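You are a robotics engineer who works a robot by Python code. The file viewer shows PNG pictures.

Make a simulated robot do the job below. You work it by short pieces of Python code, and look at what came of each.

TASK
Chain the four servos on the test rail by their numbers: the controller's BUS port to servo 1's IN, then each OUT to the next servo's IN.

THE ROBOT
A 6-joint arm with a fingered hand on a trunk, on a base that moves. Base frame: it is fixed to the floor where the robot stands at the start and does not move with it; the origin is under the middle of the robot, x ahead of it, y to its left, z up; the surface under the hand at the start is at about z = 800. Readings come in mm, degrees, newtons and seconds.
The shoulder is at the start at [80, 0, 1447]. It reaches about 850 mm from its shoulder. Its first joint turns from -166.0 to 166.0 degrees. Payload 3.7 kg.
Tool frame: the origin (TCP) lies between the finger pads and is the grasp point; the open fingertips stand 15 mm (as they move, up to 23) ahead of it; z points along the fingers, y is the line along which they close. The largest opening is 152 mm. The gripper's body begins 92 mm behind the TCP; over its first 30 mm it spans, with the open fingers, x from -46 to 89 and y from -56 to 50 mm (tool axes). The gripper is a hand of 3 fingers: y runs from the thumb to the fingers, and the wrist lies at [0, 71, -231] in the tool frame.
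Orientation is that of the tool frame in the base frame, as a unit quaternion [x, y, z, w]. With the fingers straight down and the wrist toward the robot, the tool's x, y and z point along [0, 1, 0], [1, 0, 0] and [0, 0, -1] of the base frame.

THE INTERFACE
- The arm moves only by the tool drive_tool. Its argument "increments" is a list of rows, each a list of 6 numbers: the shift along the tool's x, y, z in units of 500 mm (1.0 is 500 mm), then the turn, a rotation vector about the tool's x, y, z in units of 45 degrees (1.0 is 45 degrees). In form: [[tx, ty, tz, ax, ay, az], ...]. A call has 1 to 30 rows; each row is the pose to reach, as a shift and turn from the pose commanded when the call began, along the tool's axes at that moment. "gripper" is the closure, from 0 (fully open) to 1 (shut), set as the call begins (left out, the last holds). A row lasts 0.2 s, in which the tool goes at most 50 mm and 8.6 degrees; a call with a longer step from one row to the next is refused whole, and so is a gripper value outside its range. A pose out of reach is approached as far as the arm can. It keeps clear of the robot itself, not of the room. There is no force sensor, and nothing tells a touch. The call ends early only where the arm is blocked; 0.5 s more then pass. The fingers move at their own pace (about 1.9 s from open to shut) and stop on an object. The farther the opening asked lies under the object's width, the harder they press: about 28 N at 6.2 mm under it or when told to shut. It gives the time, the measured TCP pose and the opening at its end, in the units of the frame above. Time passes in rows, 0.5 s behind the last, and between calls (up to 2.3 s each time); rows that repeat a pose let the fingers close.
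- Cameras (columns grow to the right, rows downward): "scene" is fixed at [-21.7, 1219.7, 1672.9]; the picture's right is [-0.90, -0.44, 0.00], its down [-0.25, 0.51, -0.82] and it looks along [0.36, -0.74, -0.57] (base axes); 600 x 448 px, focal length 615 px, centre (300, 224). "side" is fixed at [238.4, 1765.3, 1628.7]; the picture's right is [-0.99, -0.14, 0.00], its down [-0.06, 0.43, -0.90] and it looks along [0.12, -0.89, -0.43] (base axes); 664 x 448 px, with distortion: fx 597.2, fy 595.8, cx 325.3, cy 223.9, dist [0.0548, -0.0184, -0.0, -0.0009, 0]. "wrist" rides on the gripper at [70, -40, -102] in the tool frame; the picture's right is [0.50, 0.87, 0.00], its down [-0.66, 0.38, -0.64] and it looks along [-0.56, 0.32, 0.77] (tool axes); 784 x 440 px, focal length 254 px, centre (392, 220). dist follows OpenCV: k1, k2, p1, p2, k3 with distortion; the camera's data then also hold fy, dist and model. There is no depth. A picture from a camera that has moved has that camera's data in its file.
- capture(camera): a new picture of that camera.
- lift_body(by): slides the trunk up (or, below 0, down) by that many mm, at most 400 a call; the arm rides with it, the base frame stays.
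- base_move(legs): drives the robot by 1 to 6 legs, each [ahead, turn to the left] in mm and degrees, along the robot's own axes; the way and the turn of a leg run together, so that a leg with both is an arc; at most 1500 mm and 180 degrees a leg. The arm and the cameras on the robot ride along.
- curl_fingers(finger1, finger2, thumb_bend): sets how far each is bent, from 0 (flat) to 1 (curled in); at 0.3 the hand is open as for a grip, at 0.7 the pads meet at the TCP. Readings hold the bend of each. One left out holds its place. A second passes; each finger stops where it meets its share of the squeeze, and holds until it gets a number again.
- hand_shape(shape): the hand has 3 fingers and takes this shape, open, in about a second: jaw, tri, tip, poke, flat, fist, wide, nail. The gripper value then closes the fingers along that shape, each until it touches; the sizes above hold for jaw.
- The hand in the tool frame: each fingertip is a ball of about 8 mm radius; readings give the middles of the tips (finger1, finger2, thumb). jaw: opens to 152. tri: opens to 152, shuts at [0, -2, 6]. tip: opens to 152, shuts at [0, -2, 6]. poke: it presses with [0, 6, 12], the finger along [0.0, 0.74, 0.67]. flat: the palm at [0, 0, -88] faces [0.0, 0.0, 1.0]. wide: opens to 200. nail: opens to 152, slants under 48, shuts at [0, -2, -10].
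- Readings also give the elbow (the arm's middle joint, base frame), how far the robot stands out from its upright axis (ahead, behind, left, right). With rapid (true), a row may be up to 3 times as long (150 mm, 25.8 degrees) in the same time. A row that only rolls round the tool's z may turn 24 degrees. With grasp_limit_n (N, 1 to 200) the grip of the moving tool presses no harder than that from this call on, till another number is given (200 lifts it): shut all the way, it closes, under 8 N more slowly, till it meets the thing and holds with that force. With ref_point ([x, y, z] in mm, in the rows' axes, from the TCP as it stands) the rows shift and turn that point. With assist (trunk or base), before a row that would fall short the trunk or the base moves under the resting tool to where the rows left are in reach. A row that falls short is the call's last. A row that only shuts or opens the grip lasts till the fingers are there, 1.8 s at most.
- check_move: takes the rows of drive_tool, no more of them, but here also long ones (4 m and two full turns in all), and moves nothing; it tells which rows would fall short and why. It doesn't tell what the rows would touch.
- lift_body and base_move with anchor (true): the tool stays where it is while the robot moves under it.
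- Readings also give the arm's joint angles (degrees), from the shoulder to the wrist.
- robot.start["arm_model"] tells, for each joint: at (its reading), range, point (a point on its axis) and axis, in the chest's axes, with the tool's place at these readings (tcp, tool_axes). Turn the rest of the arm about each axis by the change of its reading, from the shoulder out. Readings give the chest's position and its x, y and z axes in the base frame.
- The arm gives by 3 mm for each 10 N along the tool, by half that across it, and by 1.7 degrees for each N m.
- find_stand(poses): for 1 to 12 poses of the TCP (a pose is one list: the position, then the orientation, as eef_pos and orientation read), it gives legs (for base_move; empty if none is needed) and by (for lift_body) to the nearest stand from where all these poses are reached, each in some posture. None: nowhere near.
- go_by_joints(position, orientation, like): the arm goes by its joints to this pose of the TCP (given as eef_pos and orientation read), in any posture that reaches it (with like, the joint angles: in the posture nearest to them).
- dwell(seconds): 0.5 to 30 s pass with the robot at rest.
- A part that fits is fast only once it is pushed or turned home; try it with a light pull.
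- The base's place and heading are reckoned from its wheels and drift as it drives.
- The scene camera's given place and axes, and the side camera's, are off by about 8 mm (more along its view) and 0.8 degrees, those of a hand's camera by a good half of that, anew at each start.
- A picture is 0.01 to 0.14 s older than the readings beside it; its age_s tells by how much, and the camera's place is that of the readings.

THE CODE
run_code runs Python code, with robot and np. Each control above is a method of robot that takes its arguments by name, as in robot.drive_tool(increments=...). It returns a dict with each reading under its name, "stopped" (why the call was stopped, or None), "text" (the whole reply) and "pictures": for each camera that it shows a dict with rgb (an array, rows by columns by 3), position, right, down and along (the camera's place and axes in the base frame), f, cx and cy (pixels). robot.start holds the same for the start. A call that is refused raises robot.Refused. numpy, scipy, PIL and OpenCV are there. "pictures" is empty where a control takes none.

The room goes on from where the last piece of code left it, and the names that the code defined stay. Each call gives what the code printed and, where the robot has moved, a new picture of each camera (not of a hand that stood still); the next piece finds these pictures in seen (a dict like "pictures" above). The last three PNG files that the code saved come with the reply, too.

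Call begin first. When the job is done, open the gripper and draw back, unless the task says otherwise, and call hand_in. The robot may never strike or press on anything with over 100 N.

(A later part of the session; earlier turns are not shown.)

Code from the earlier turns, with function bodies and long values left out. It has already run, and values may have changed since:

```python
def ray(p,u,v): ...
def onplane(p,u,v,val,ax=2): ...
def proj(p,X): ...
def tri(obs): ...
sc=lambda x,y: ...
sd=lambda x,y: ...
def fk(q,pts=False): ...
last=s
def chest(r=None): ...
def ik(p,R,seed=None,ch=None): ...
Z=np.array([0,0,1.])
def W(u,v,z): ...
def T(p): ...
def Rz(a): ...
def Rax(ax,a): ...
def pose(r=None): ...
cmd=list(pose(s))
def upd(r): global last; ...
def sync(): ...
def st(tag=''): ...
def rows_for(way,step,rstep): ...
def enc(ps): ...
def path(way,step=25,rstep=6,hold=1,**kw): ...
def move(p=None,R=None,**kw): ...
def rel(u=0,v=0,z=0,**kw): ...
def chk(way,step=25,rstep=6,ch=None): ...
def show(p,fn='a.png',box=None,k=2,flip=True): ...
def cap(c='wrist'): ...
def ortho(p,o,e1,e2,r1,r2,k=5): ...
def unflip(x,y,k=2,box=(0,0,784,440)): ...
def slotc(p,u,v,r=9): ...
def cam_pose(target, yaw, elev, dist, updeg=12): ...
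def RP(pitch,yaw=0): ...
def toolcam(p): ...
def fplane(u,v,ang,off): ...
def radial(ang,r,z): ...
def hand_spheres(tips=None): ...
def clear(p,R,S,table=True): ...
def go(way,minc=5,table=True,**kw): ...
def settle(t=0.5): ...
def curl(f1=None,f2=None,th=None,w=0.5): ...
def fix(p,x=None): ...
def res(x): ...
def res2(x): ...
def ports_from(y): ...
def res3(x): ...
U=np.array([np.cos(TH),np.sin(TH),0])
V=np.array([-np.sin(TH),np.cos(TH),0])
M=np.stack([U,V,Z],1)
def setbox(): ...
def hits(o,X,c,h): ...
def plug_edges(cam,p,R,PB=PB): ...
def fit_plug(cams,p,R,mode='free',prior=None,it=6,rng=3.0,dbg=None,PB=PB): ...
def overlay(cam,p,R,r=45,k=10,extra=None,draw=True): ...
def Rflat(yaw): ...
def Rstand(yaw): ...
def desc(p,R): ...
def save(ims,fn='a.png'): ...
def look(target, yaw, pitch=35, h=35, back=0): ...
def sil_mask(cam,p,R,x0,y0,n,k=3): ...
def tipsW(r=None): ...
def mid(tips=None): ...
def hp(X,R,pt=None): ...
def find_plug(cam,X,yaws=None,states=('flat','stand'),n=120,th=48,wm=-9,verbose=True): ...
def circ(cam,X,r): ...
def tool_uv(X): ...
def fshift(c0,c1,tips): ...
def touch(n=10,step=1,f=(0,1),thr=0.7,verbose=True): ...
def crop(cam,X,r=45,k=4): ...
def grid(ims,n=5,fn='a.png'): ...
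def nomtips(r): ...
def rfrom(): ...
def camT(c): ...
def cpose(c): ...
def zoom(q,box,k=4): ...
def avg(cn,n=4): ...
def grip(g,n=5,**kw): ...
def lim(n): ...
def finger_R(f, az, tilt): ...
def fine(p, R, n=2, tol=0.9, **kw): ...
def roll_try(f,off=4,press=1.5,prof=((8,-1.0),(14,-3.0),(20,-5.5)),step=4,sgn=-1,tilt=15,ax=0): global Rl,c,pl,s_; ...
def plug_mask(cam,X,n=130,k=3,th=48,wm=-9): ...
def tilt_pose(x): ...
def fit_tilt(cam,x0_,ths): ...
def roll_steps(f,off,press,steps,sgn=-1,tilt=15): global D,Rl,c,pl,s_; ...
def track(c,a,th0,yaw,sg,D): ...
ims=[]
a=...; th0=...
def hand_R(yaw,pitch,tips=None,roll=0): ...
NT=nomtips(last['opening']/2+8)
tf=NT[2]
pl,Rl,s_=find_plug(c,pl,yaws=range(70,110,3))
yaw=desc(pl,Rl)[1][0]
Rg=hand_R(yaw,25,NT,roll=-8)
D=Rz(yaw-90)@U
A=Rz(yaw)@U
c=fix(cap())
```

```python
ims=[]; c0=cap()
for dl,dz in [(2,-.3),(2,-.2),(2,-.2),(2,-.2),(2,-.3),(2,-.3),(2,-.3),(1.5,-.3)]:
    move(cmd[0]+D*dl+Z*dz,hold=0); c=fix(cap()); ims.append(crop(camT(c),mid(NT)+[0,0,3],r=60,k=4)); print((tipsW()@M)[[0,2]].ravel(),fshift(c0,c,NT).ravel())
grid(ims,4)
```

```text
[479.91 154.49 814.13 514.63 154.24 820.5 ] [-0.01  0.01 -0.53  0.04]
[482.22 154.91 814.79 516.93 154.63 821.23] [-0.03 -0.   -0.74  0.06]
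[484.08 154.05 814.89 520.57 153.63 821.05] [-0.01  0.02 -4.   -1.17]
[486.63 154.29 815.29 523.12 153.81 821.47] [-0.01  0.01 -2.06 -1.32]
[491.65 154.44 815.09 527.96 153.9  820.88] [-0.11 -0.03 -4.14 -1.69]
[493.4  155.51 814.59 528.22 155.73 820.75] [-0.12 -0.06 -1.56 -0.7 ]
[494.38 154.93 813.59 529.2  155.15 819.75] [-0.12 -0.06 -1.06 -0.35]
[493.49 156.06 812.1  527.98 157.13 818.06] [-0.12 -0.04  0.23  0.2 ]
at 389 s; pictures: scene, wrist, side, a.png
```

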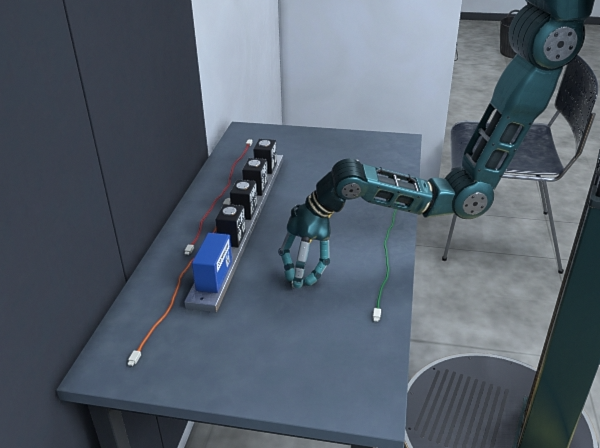

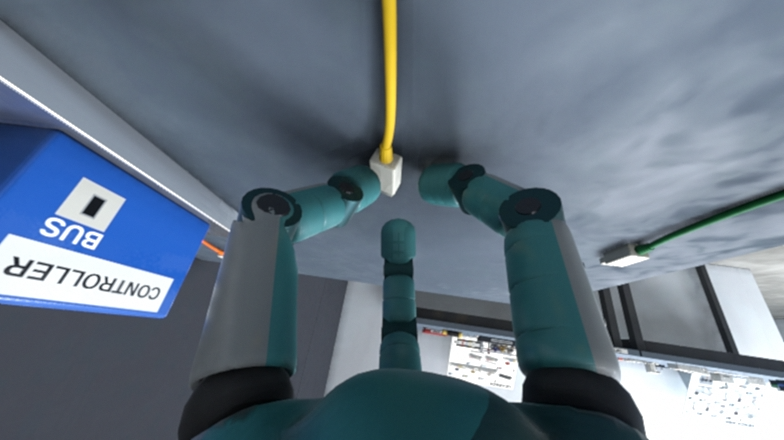

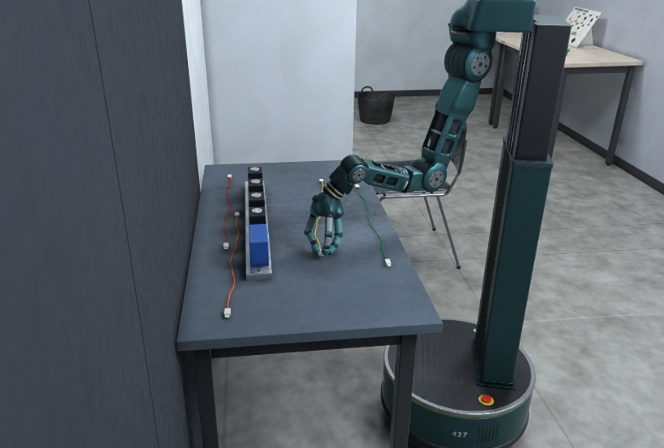

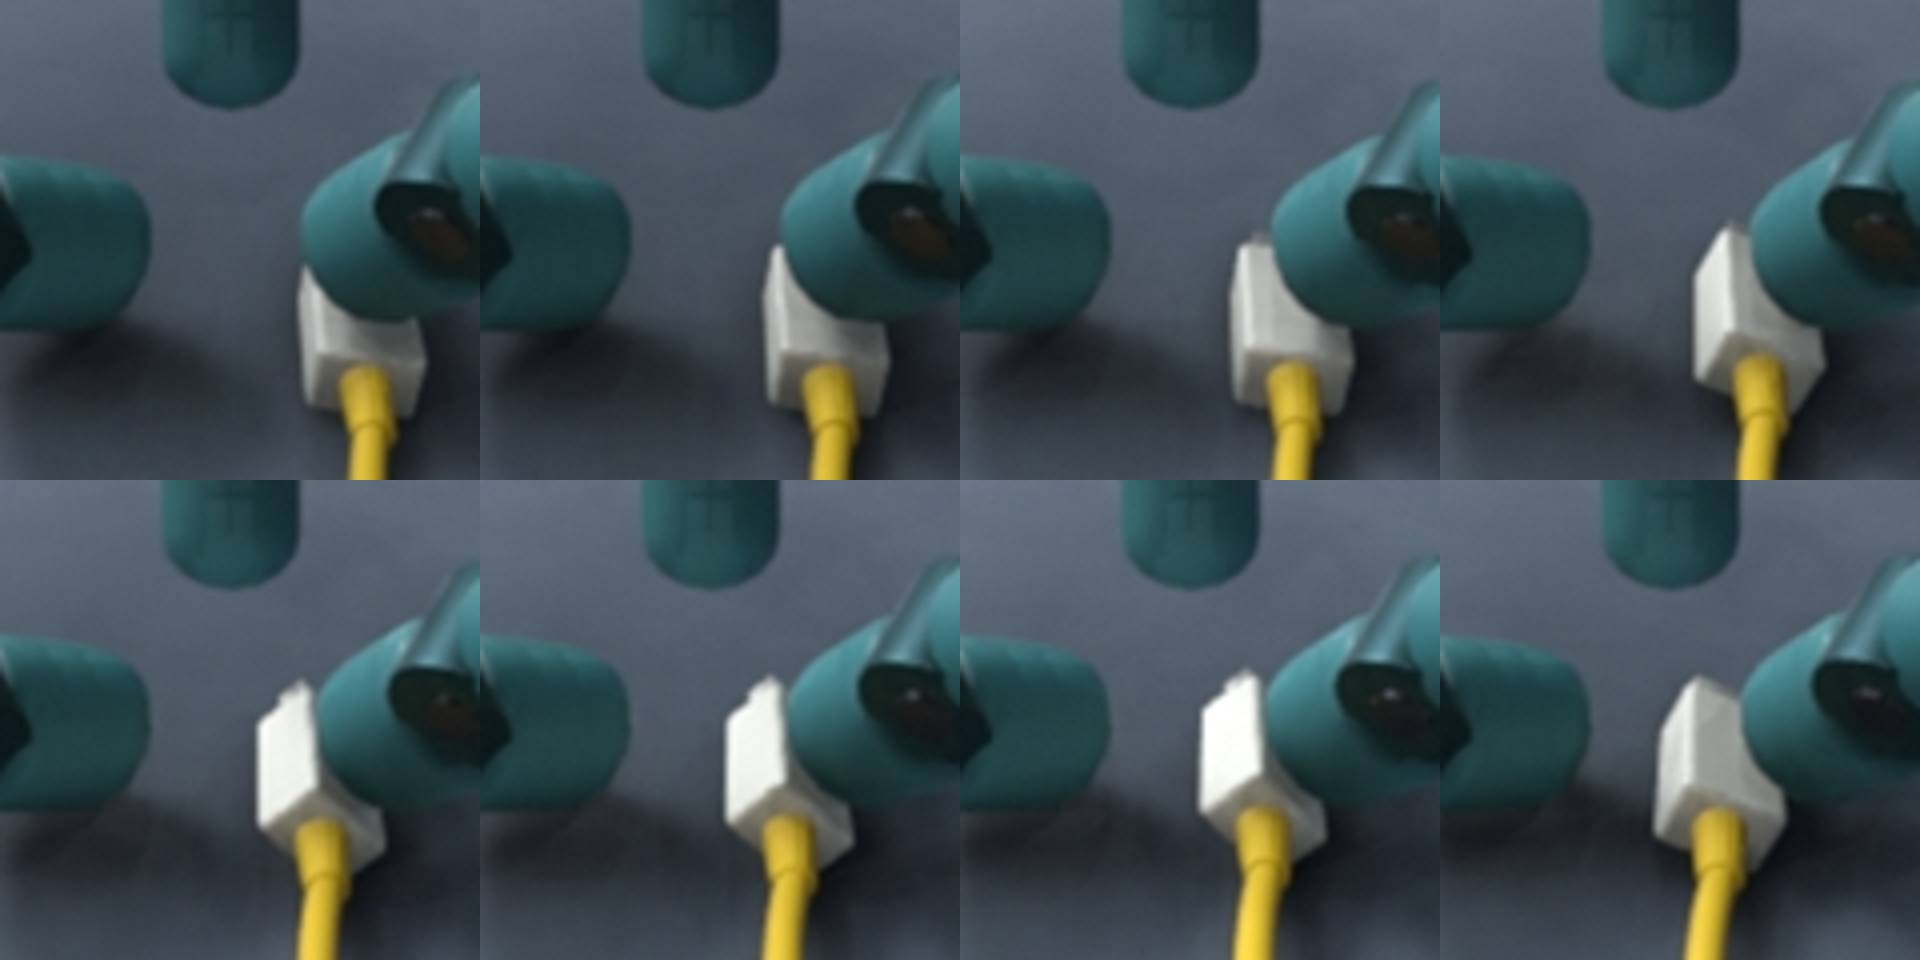

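```python
ims=[]
def snap(tag=''):
    global c
    c=fix(cap()); ims.append(crop(camT(c),mid(NT)+[0,0,3],r=60,k=4)); print(tag,(tipsW()@M)[[0,2]].ravel(),last['bend'],last['fingertips'][0],last['fingertips'][2])
for dl,dz in [(2,-.3),(2,-.3)]:
    move(cmd[0]+D*dl+Z*dz,hold=0,grasp_limit_n=5); snap()
for b in (0.665,0.68,0.695,0.71,0.73,0.75):
    upd(robot.curl_fingers(finger1=b)); snap(b)
grid(ims,4)
```

```text
[496.3  154.59 812.97 531.05 155.3  818.85] [0.63, 0.63, 0.63] [18.2, 9.7, 6.7] [-0.3, -20.3, 6.1]
 [498.53 156.25 810.67 533.28 156.96 816.55] [0.63, 0.63, 0.63] [18.2, 9.7, 6.7] [-0.3, -20.3, 6.1]
0.665 [501.37 158.18 812.6  533.4  157.03 816.55] [0.65, 0.63, 0.63] [14.7, 8.3, 6.1] [-0.3, -20.3, 6.1]
0.68 [505.16 159.08 814.1  533.27 156.95 816.44] [0.68, 0.63, 0.63] [11.5, 5.4, 5.6] [-0.3, -20.3, 6.1]
0.695 [506.77 160.33 814.9  533.27 156.95 816.54] [0.69, 0.63, 0.63] [9.5, 4.6, 5.7] [-0.3, -20.3, 6.1]
0.71 [510.11 161.72 816.25 533.27 156.95 816.44] [0.71, 0.63, 0.63] [6.3, 2.4, 5.4] [-0.3, -20.3, 6.1]
0.73 [514.06 162.47 823.01 534.55 155.49 816.59] [0.74, 0.63, 0.63] [1.2, -0.1, 0.4] [0.4, -22.0, 5.8]
0.75 [513.91 163.59 823.63 534.06 155.52 817.21] [0.75, 0.63, 0.63] [0.1, 0.5, 0.3] [0.3, -21.6, 5.2]
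at 396 s; pictures: scene, wrist, side, a.png
```

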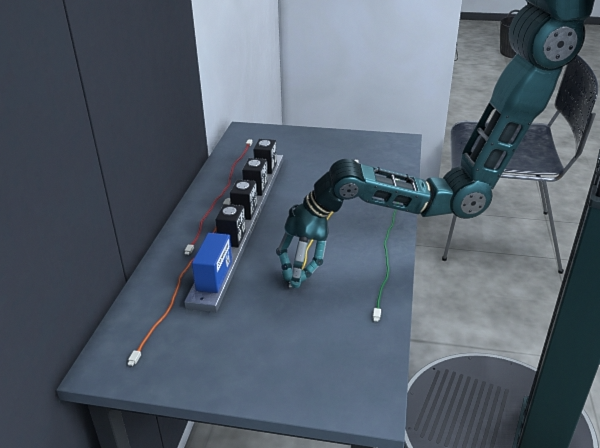

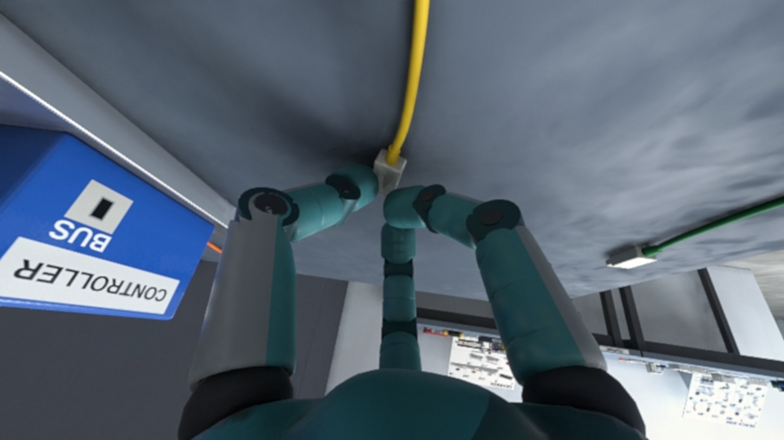

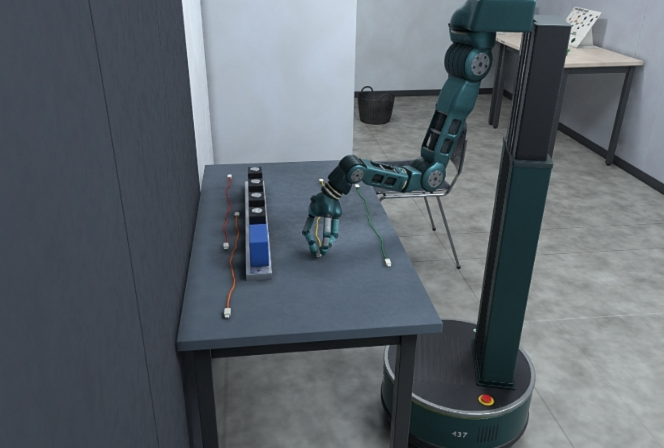

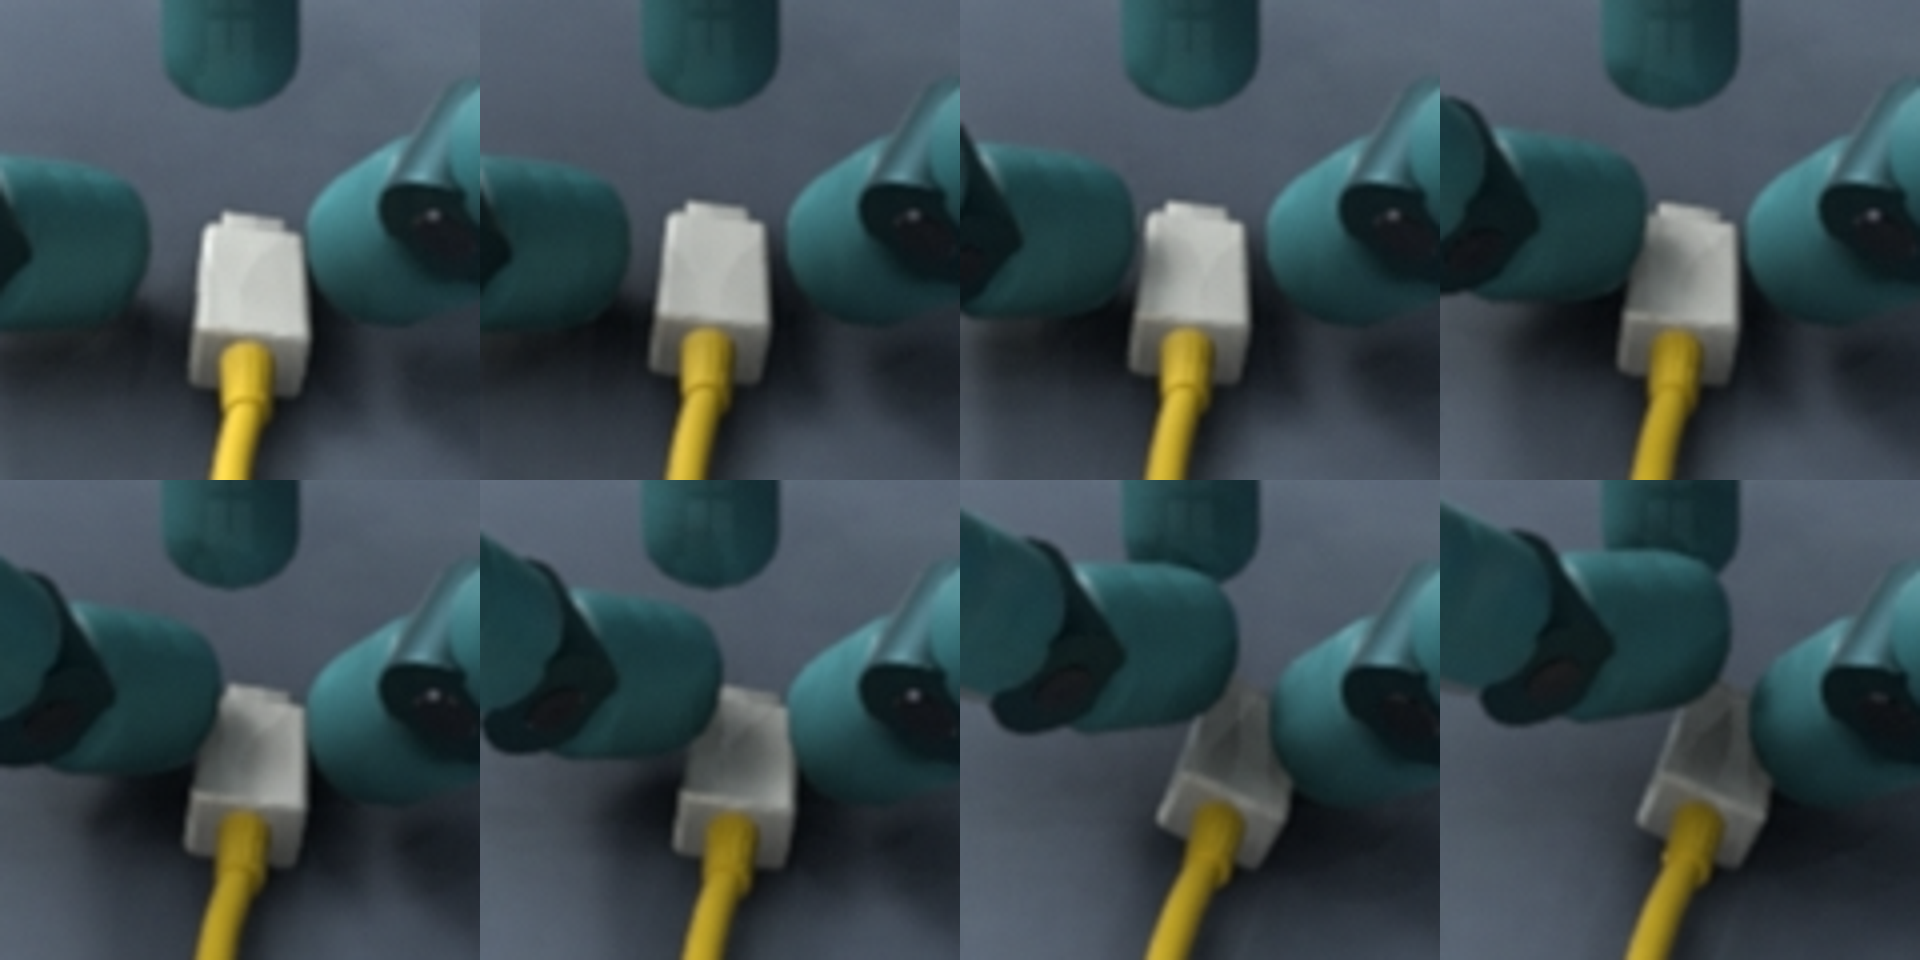

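```python
lim(30); curl(0.66,0.45,0.58,w=0); rel(z=20); curl(0.675,0.45,0.58,w=0.5); lim(5)
c=fix(cap()); pl,Rl,s_=find_plug(c,W(519,155,804),yaws=range(70,120,3))
def scoop_pose(pl,yaw,pitch,z,gapB=1.5,ax=0):
    t=np.array(last['fingertips']); Rg=hand_R(yaw,pitch,t); D=Rz(yaw-90)@U; A=Rz(yaw)@U
    return hp(np.array([pl[0],pl[1],z])+D*(7+9+gapB)+A*ax,Rg,t[2])
yaw=desc(pl,Rl)[1][0]; D=Rz(yaw-90)@U; A=Rz(yaw)@U
fine(*scoop_pose(pl,yaw,15,824),table=False,n=0)
c=fix(cap()); pl,Rl,s_=find_plug(c,pl,yaws=range(70,120,3))
fine(*scoop_pose(pl,yaw,15,814),table=False); touch(n=6,thr=0.6)
ims=[]; snap()
for b in (0.69,0.705,0.72,0.735,0.75,0.765,0.78):
    upd(robot.curl_fingers(finger1=b)); snap(b)
grid(ims,4)
```

```text
bend [0.66, 0.46, 0.56] tips [[12.5, 7.7, 5.7], [-46.8, 27.5, 6.3], [0.4, -33.1, 5.7]]
bend [0.67, 0.45, 0.56] tips [[12.3, 7.6, 5.7], [-48.3, 28.3, 6.3], [0.4, -33.1, 5.7]]
flat [('flat', 0.9), ('stand', 0.73)] [521.89 157.06 803.8 ] [83.17  0.    0.  ] 26 0.34
flat [('flat', 0.92), ('stand', 0.75)] [523.43 154.95 803.8 ] [83.01  0.    0.  ] 32 0.29
0 z-cmd -0.3 cmdtips [813.33 813.33] [ 0.05  0.03 -0.03  0.04]
1 z-cmd -0.1 cmdtips [812.33 812.33] [ 0.06 -0.02 -0.06  0.1 ]
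2 z-cmd -0.7 cmdtips [811.33 811.33] [ 0.04  0.   -0.04  0.16]
3 z-cmd 1.0 cmdtips [810.33 810.33] [-0.31  0.04  2.36  0.41]
 [497.26 158.1  811.22 538.77 153.15 810.5 ] [0.67, 0.45, 0.58] [12.3, 7.6, 5.7] [0.5, -32.5, 6.6]
0.69 [500.93 159.91 811.65 538.56 153.03 810.53] [0.69, 0.45, 0.58] [9.0, 4.8, 5.8] [0.5, -32.5, 6.6]
0.705 [502.93 161.43 812.07 538.82 152.85 810.53] [0.7, 0.45, 0.58] [6.7, 3.9, 5.9] [0.5, -32.5, 6.6]
0.72 [504.5  162.96 814.18 539.07 153.73 810.44] [0.72, 0.45, 0.57] [4.2, 3.0, 4.0] [-0.3, -32.6, 6.5]
0.735 [506.61 162.98 815.95 538.67 153.31 810.32] [0.73, 0.45, 0.58] [2.9, 1.4, 2.7] [0.3, -32.2, 6.9]
0.75 [508.68 164.02 819.03 538.84 153.16 810.62] [0.75, 0.45, 0.58] [0.4, 0.3, 0.4] [0.3, -32.2, 6.9]
0.765 [509.55 164.94 821.15 538.48 153.36 810.42] [0.76, 0.45, 0.58] [-1.3, -0.4, -1.6] [0.3, -32.2, 6.9]
0.78 [512.98 167.08 823.88 539.17 154.03 810.34] [0.78, 0.45, 0.57] [-5.2, -2.8, -4.0] [-0.6, -32.9, 6.6]
at 416 s; pictures: scene, wrist, side, a.png
```

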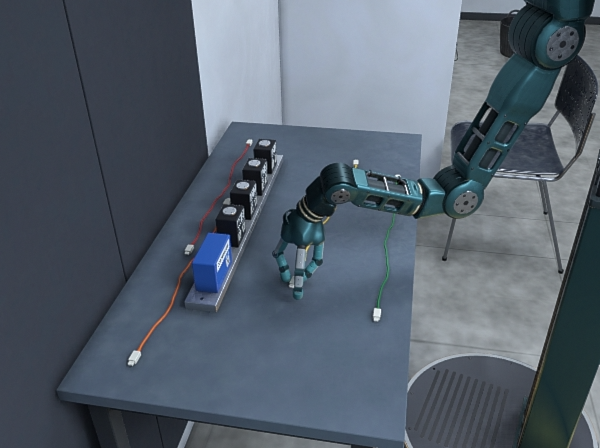

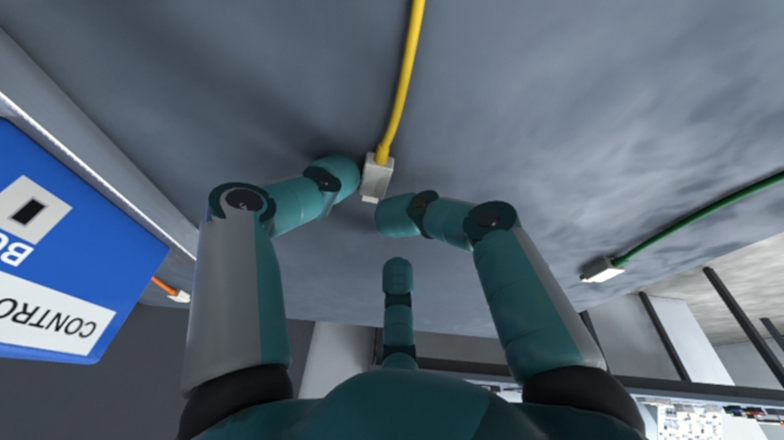

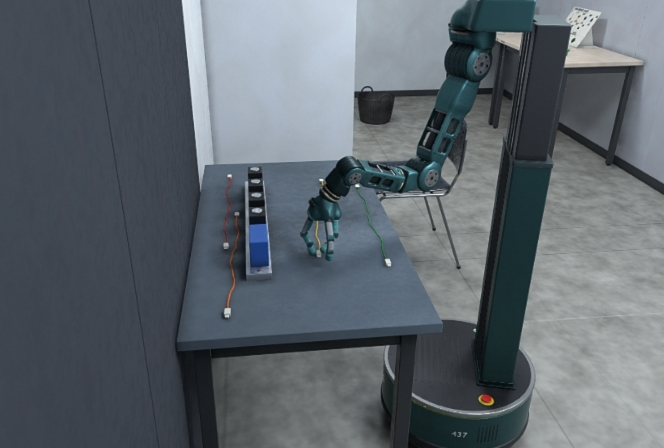

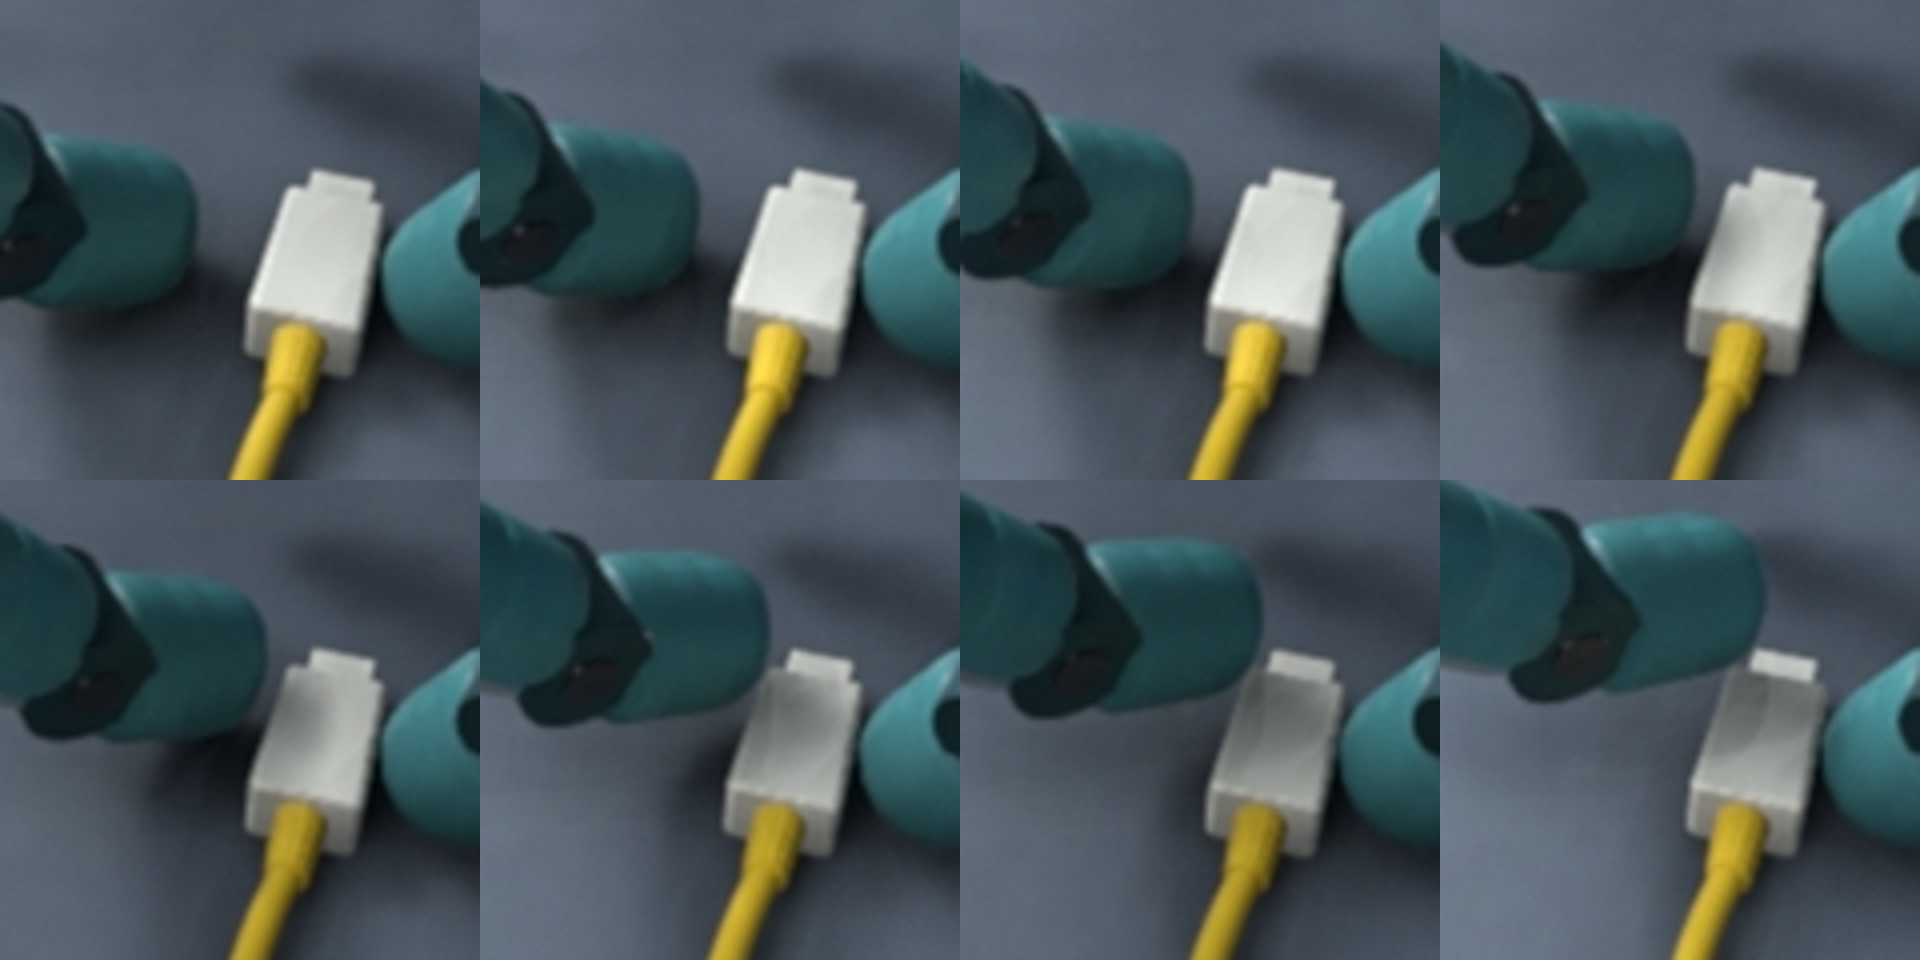

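```python
rel(z=15); lim(30); curl(0.66,None,None,w=0); lim(8); curl(0.69,None,0.615,w=0.5)
c=fix(cap()); pl,Rl,s_=find_plug(c,pl,yaws=range(70,120,3))
yaw=desc(pl,Rl)[1][0]; D=Rz(yaw-90)@U; A=Rz(yaw)@U
t=np.array(last['fingertips']); print('sep',np.linalg.norm(t[0]-t[2]))
Rg=hand_R(yaw-4,10,t)
fine(*hp([pl[0],pl[1],824],Rg,mid(t)),table=False,n=0)
c=fix(cap()); pl,Rl,s_=find_plug(c,pl,yaws=range(70,120,3))
fine(*hp([pl[0],pl[1],813.5],Rg,mid(t)),table=False); touch(n=6,thr=0.6)
ims=[]; snap()
upd(robot.curl_fingers(thumb_bend=0.635)); snap('th')
for b in (0.705,0.72,0.735,0.75,0.765,0.78):
    upd(robot.curl_fingers(finger1=b)); snap(b)
grid(ims,4)
```

```text
bend [0.66, 0.45, 0.57] tips [[14.1, 8.7, 6.4], [-48.3, 28.3, 6.3], [-0.6, -32.9, 6.6]]
bend [0.69, 0.45, 0.61] tips [[8.1, 4.7, 6.2], [-48.3, 28.3, 6.3], [-0.1, -26.6, 5.3]]
flat [('flat', 0.86), ('stand', 0.73)] [522.86 155.31 803.8 ] [82.65  0.    0.  ] 34 0.31
sep 32.368812149969294
flat [('flat', 0.92), ('stand', 0.76)] [522.97 155.99 803.8 ] [83.48  0.    0.  ] 41 0.36
0 z-cmd -0.8 cmdtips [812.4 812.4] [ 0.04  0.01 -0.05  0.03]
1 z-cmd -1.4 cmdtips [811.4 811.4] [ 0.02 -0.01  0.42  0.28]
2 z-cmd 0.0 cmdtips [810.4 810.4] [ 0.02 -0.02 -1.64  0.28]
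 [508.89 157.21 810.38 540.19 151.49 810.57] [0.69, 0.45, 0.6] [8.1, 4.7, 6.2] [-0.6, -25.9, 5.4]
th [510.34 156.02 810.6  536.52 152.59 810.89] [0.7, 0.45, 0.62] [8.4, 2.6, 5.7] [-0.1, -22.4, 5.1]
0.705 [508.05 157.91 811.51 536.45 154.91 809.6 ] [0.69, 0.45, 0.64] [9.2, 5.2, 5.6] [-0.4, -21.7, 7.4]
0.72 [510.77 160.22 812.37 535.85 153.76 809.64] [0.71, 0.45, 0.63] [5.5, 3.0, 4.4] [0.6, -22.5, 6.3]
0.735 [510.97 160.17 812.07 535.81 154.82 809.44] [0.71, 0.45, 0.63] [5.5, 3.0, 4.4] [-0.3, -21.8, 6.4]
0.75 [510.77 160.22 812.17 536.88 155.26 808.91] [0.71, 0.45, 0.63] [5.5, 3.0, 4.4] [-1.1, -22.8, 7.1]
0.765 [510.98 160.17 812.36 537.08 155.21 809.15] [0.71, 0.45, 0.63] [5.5, 3.0, 4.4] [-1.1, -22.8, 7.1]
0.78 [511.07 160.15 812.36 537.18 155.19 809.15] [0.71, 0.45, 0.64] [5.5, 3.0, 4.4] [-1.1, -22.8, 7.1]
at 433 s; pictures: scene, wrist, side, a.png
```

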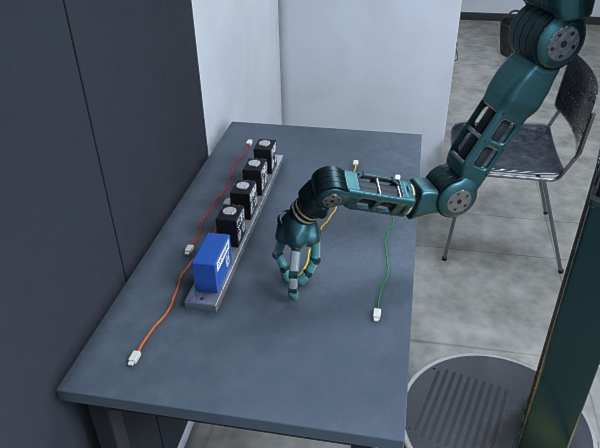

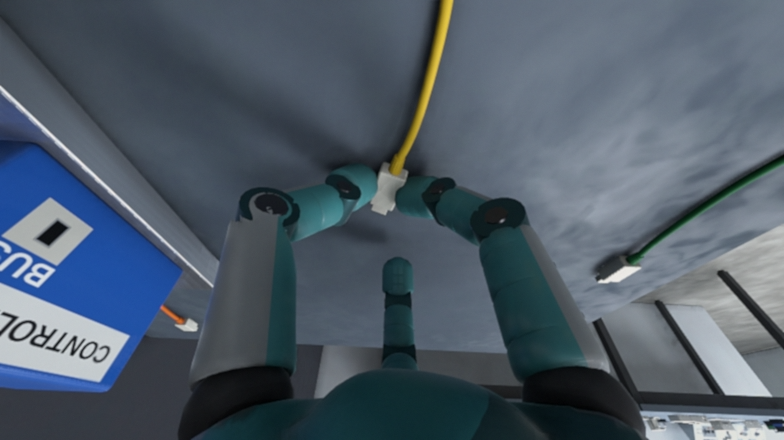

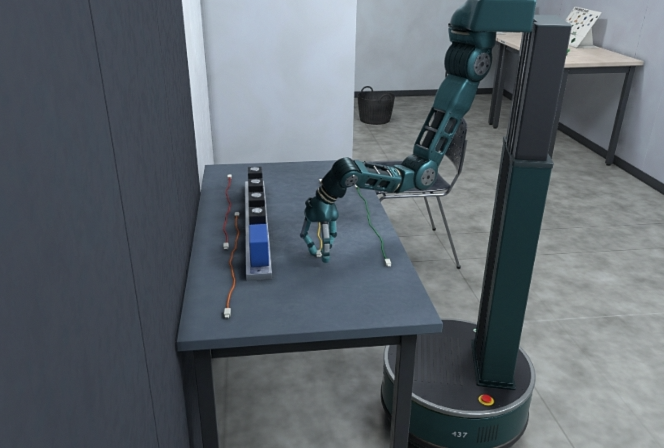

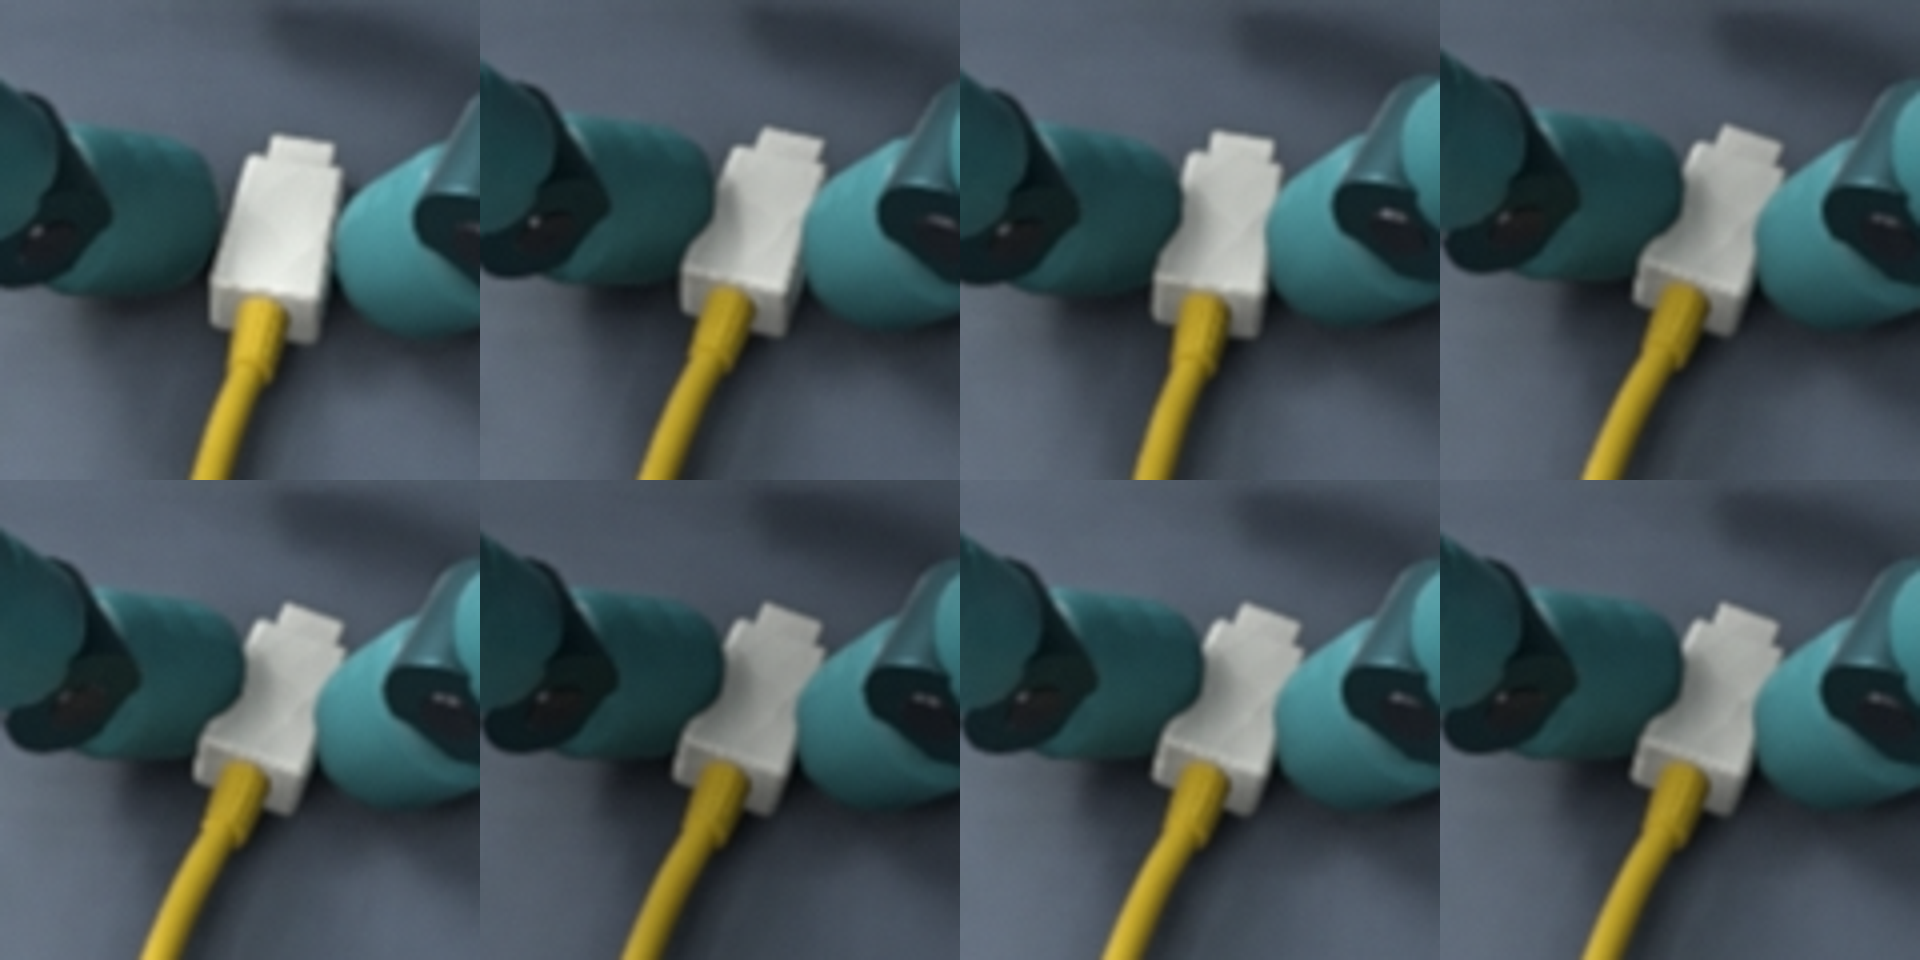

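```python
ims=[]
for b in (0.625,0.617,0.609,0.601,0.593,0.585,0.577,0.569):
    upd(robot.curl_fingers(thumb_bend=b)); snap(b)
    if last['bend'][0]>0.775: break
grid(ims,4)
```

```text
0.625 [512.96 159.85 814.3  539.65 153.   809.96] [0.71, 0.45, 0.63] [4.4, 2.4, 4.8] [-0.6, -24.8, 8.4]
0.617 [512.76 160.22 814.   541.34 151.57 811.21] [0.71, 0.45, 0.61] [4.4, 2.4, 4.8] [-0.1, -27.2, 6.6]
0.609 [512.25 159.53 813.3  539.54 151.2  810.44] [0.71, 0.45, 0.61] [4.4, 2.4, 4.8] [0.2, -25.9, 6.7]
0.601 [512.47 159.99 812.1  540.52 152.13 809.38] [0.71, 0.45, 0.59] [4.4, 2.4, 4.8] [-0.5, -26.4, 6.5]
0.593 [512.39 159.8  811.92 540.78 150.45 809.86] [0.71, 0.45, 0.58] [4.4, 2.4, 4.8] [0.5, -27.3, 5.5]
0.585 [512.54 159.87 812.1  545.97 148.76 810.09] [0.71, 0.45, 0.56] [4.4, 2.4, 4.8] [-0.1, -32.6, 5.3]
0.577 [512.8  159.7  812.61 547.24 148.21 809.89] [0.71, 0.45, 0.56] [4.4, 2.4, 4.8] [-0.2, -33.7, 6.0]
0.569 [512.97 161.3  813.89 548.61 149.59 810.51] [0.71, 0.45, 0.57] [4.4, 2.4, 4.8] [-0.4, -34.9, 6.9]
at 443 s; pictures: scene, wrist, side, a.png
```

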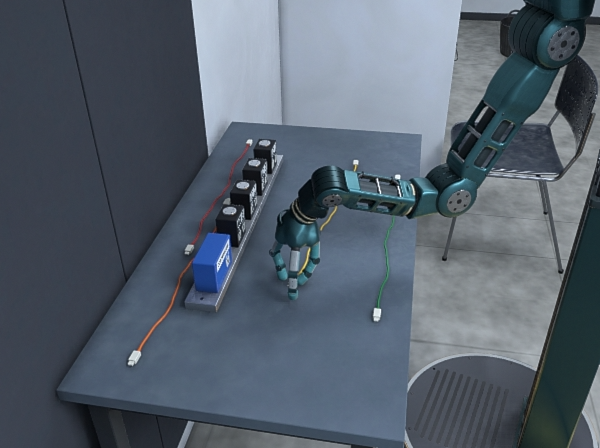

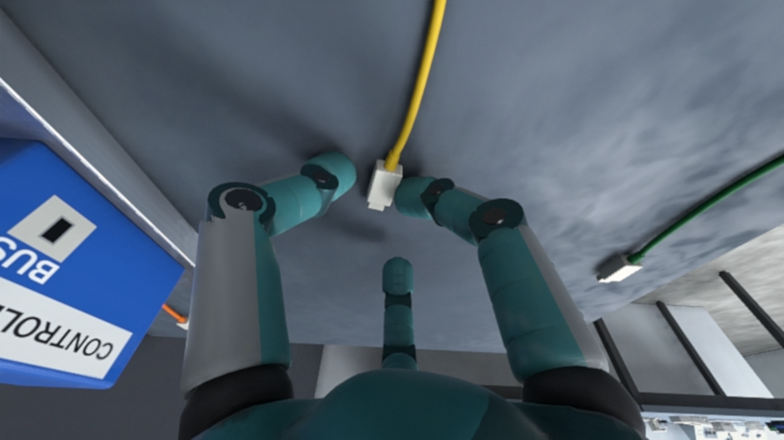

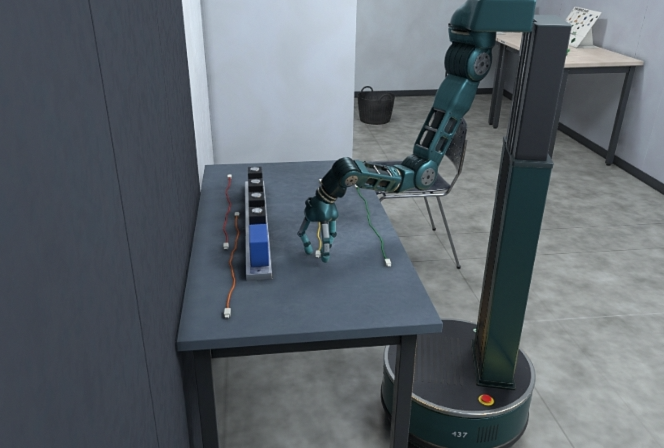

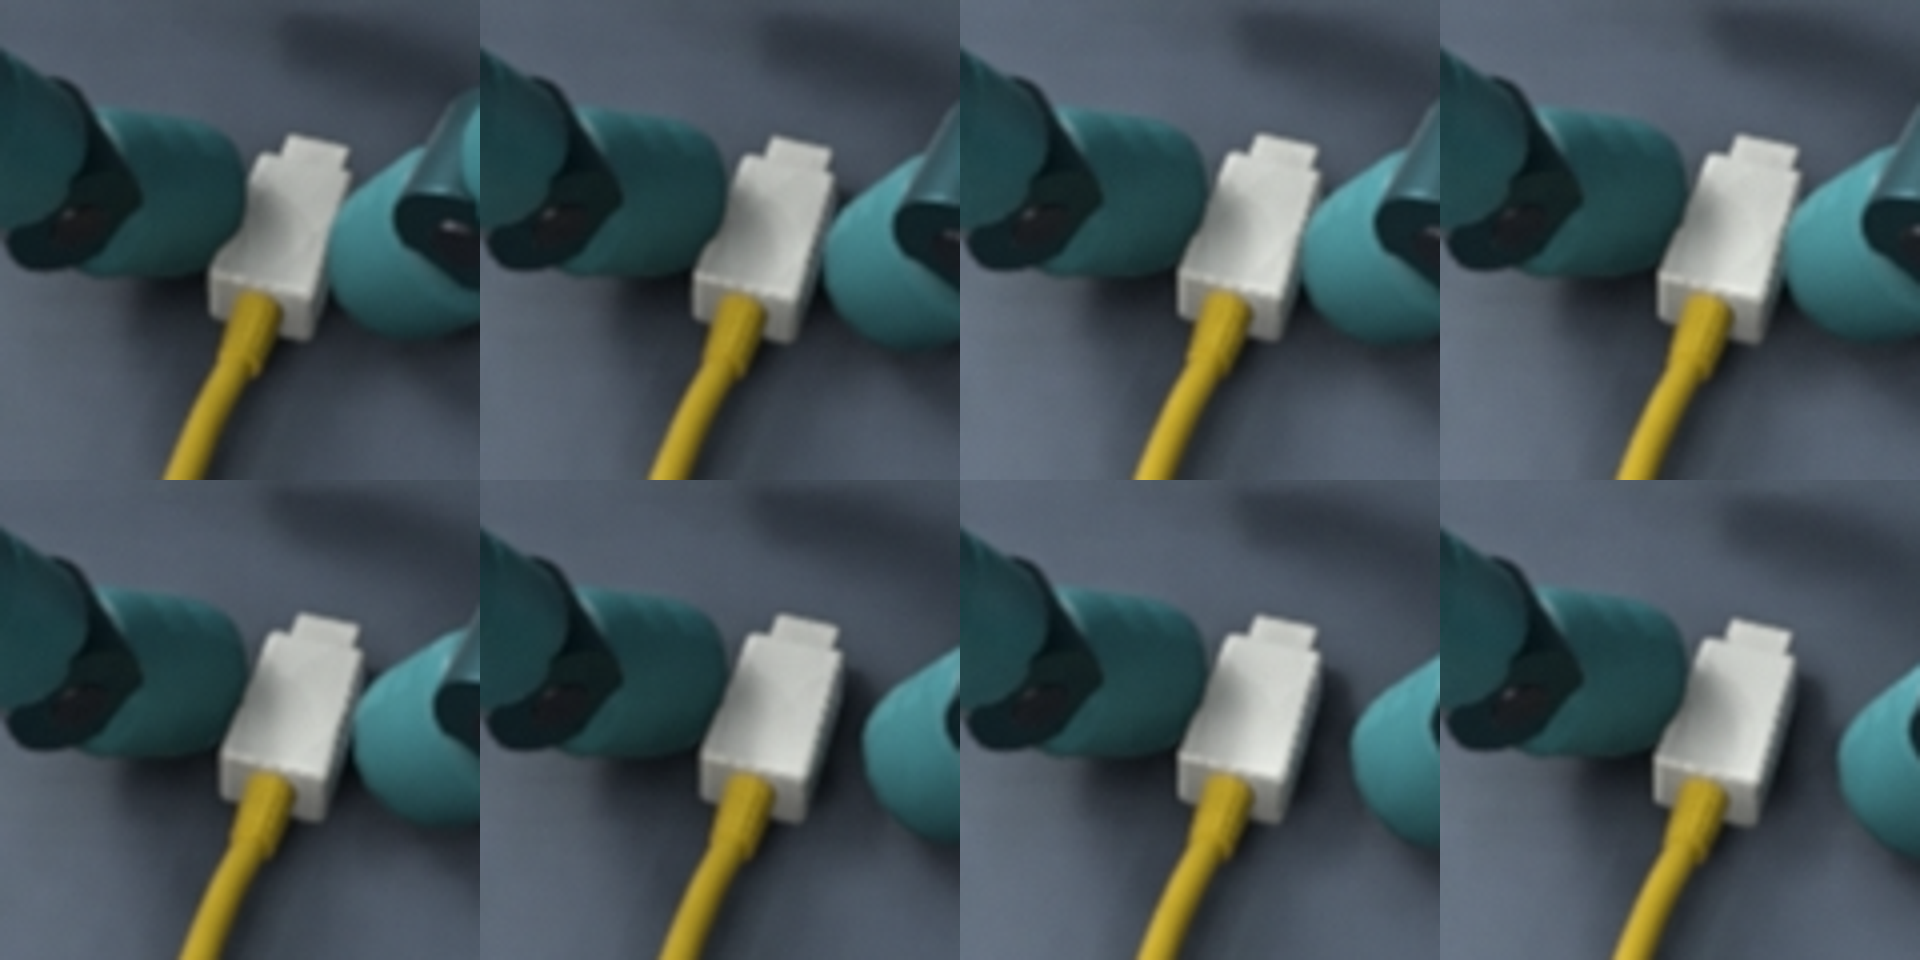

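```python
rel(z=30); lim(200); upd(robot.hand_shape(shape='nail')); grip(0.55,6)
tops=[]
for X,yw,pit in [(W(610,-20,950),90,0),(W(640,90,950),60,5)]:
    go([(cmd[0]*[1,1,0]+[0,0,max(cmd[0][2],930)],cmd[1]),(X,RP(pit,yw))]); settle(); st(); tops.append(fix(cap()))
save([ortho(p,W(666.5,0,894.5),-V,-U,(-290,110),(-90,40),k=4).transpose(1,0,2) for p in tops])
```

```text
t 452.5 T [611.19 -20.92 949.3 ] err [ 1.19 -0.92 -0.7 ] rerr [ 0.15 -0.06 -0.19] open 68.4 q [ -20.    38.5    0.    86.1  -21.5  -90.  -152. ] chest [0.2, 0.8, 1305.9]
 t 455.0 T [638.59  89.79 949.9 ] err [-1.41 -0.21 -0.1 ] rerr [ 0.16 -0.04 -0.34] open 68.4 q [ -32.2   50.     0.    63.   -35.7  -97.2 -111.2] chest [0.2, 0.7, 1305.9]
at 455 s; pictures: scene, wrist, side, a.png
```

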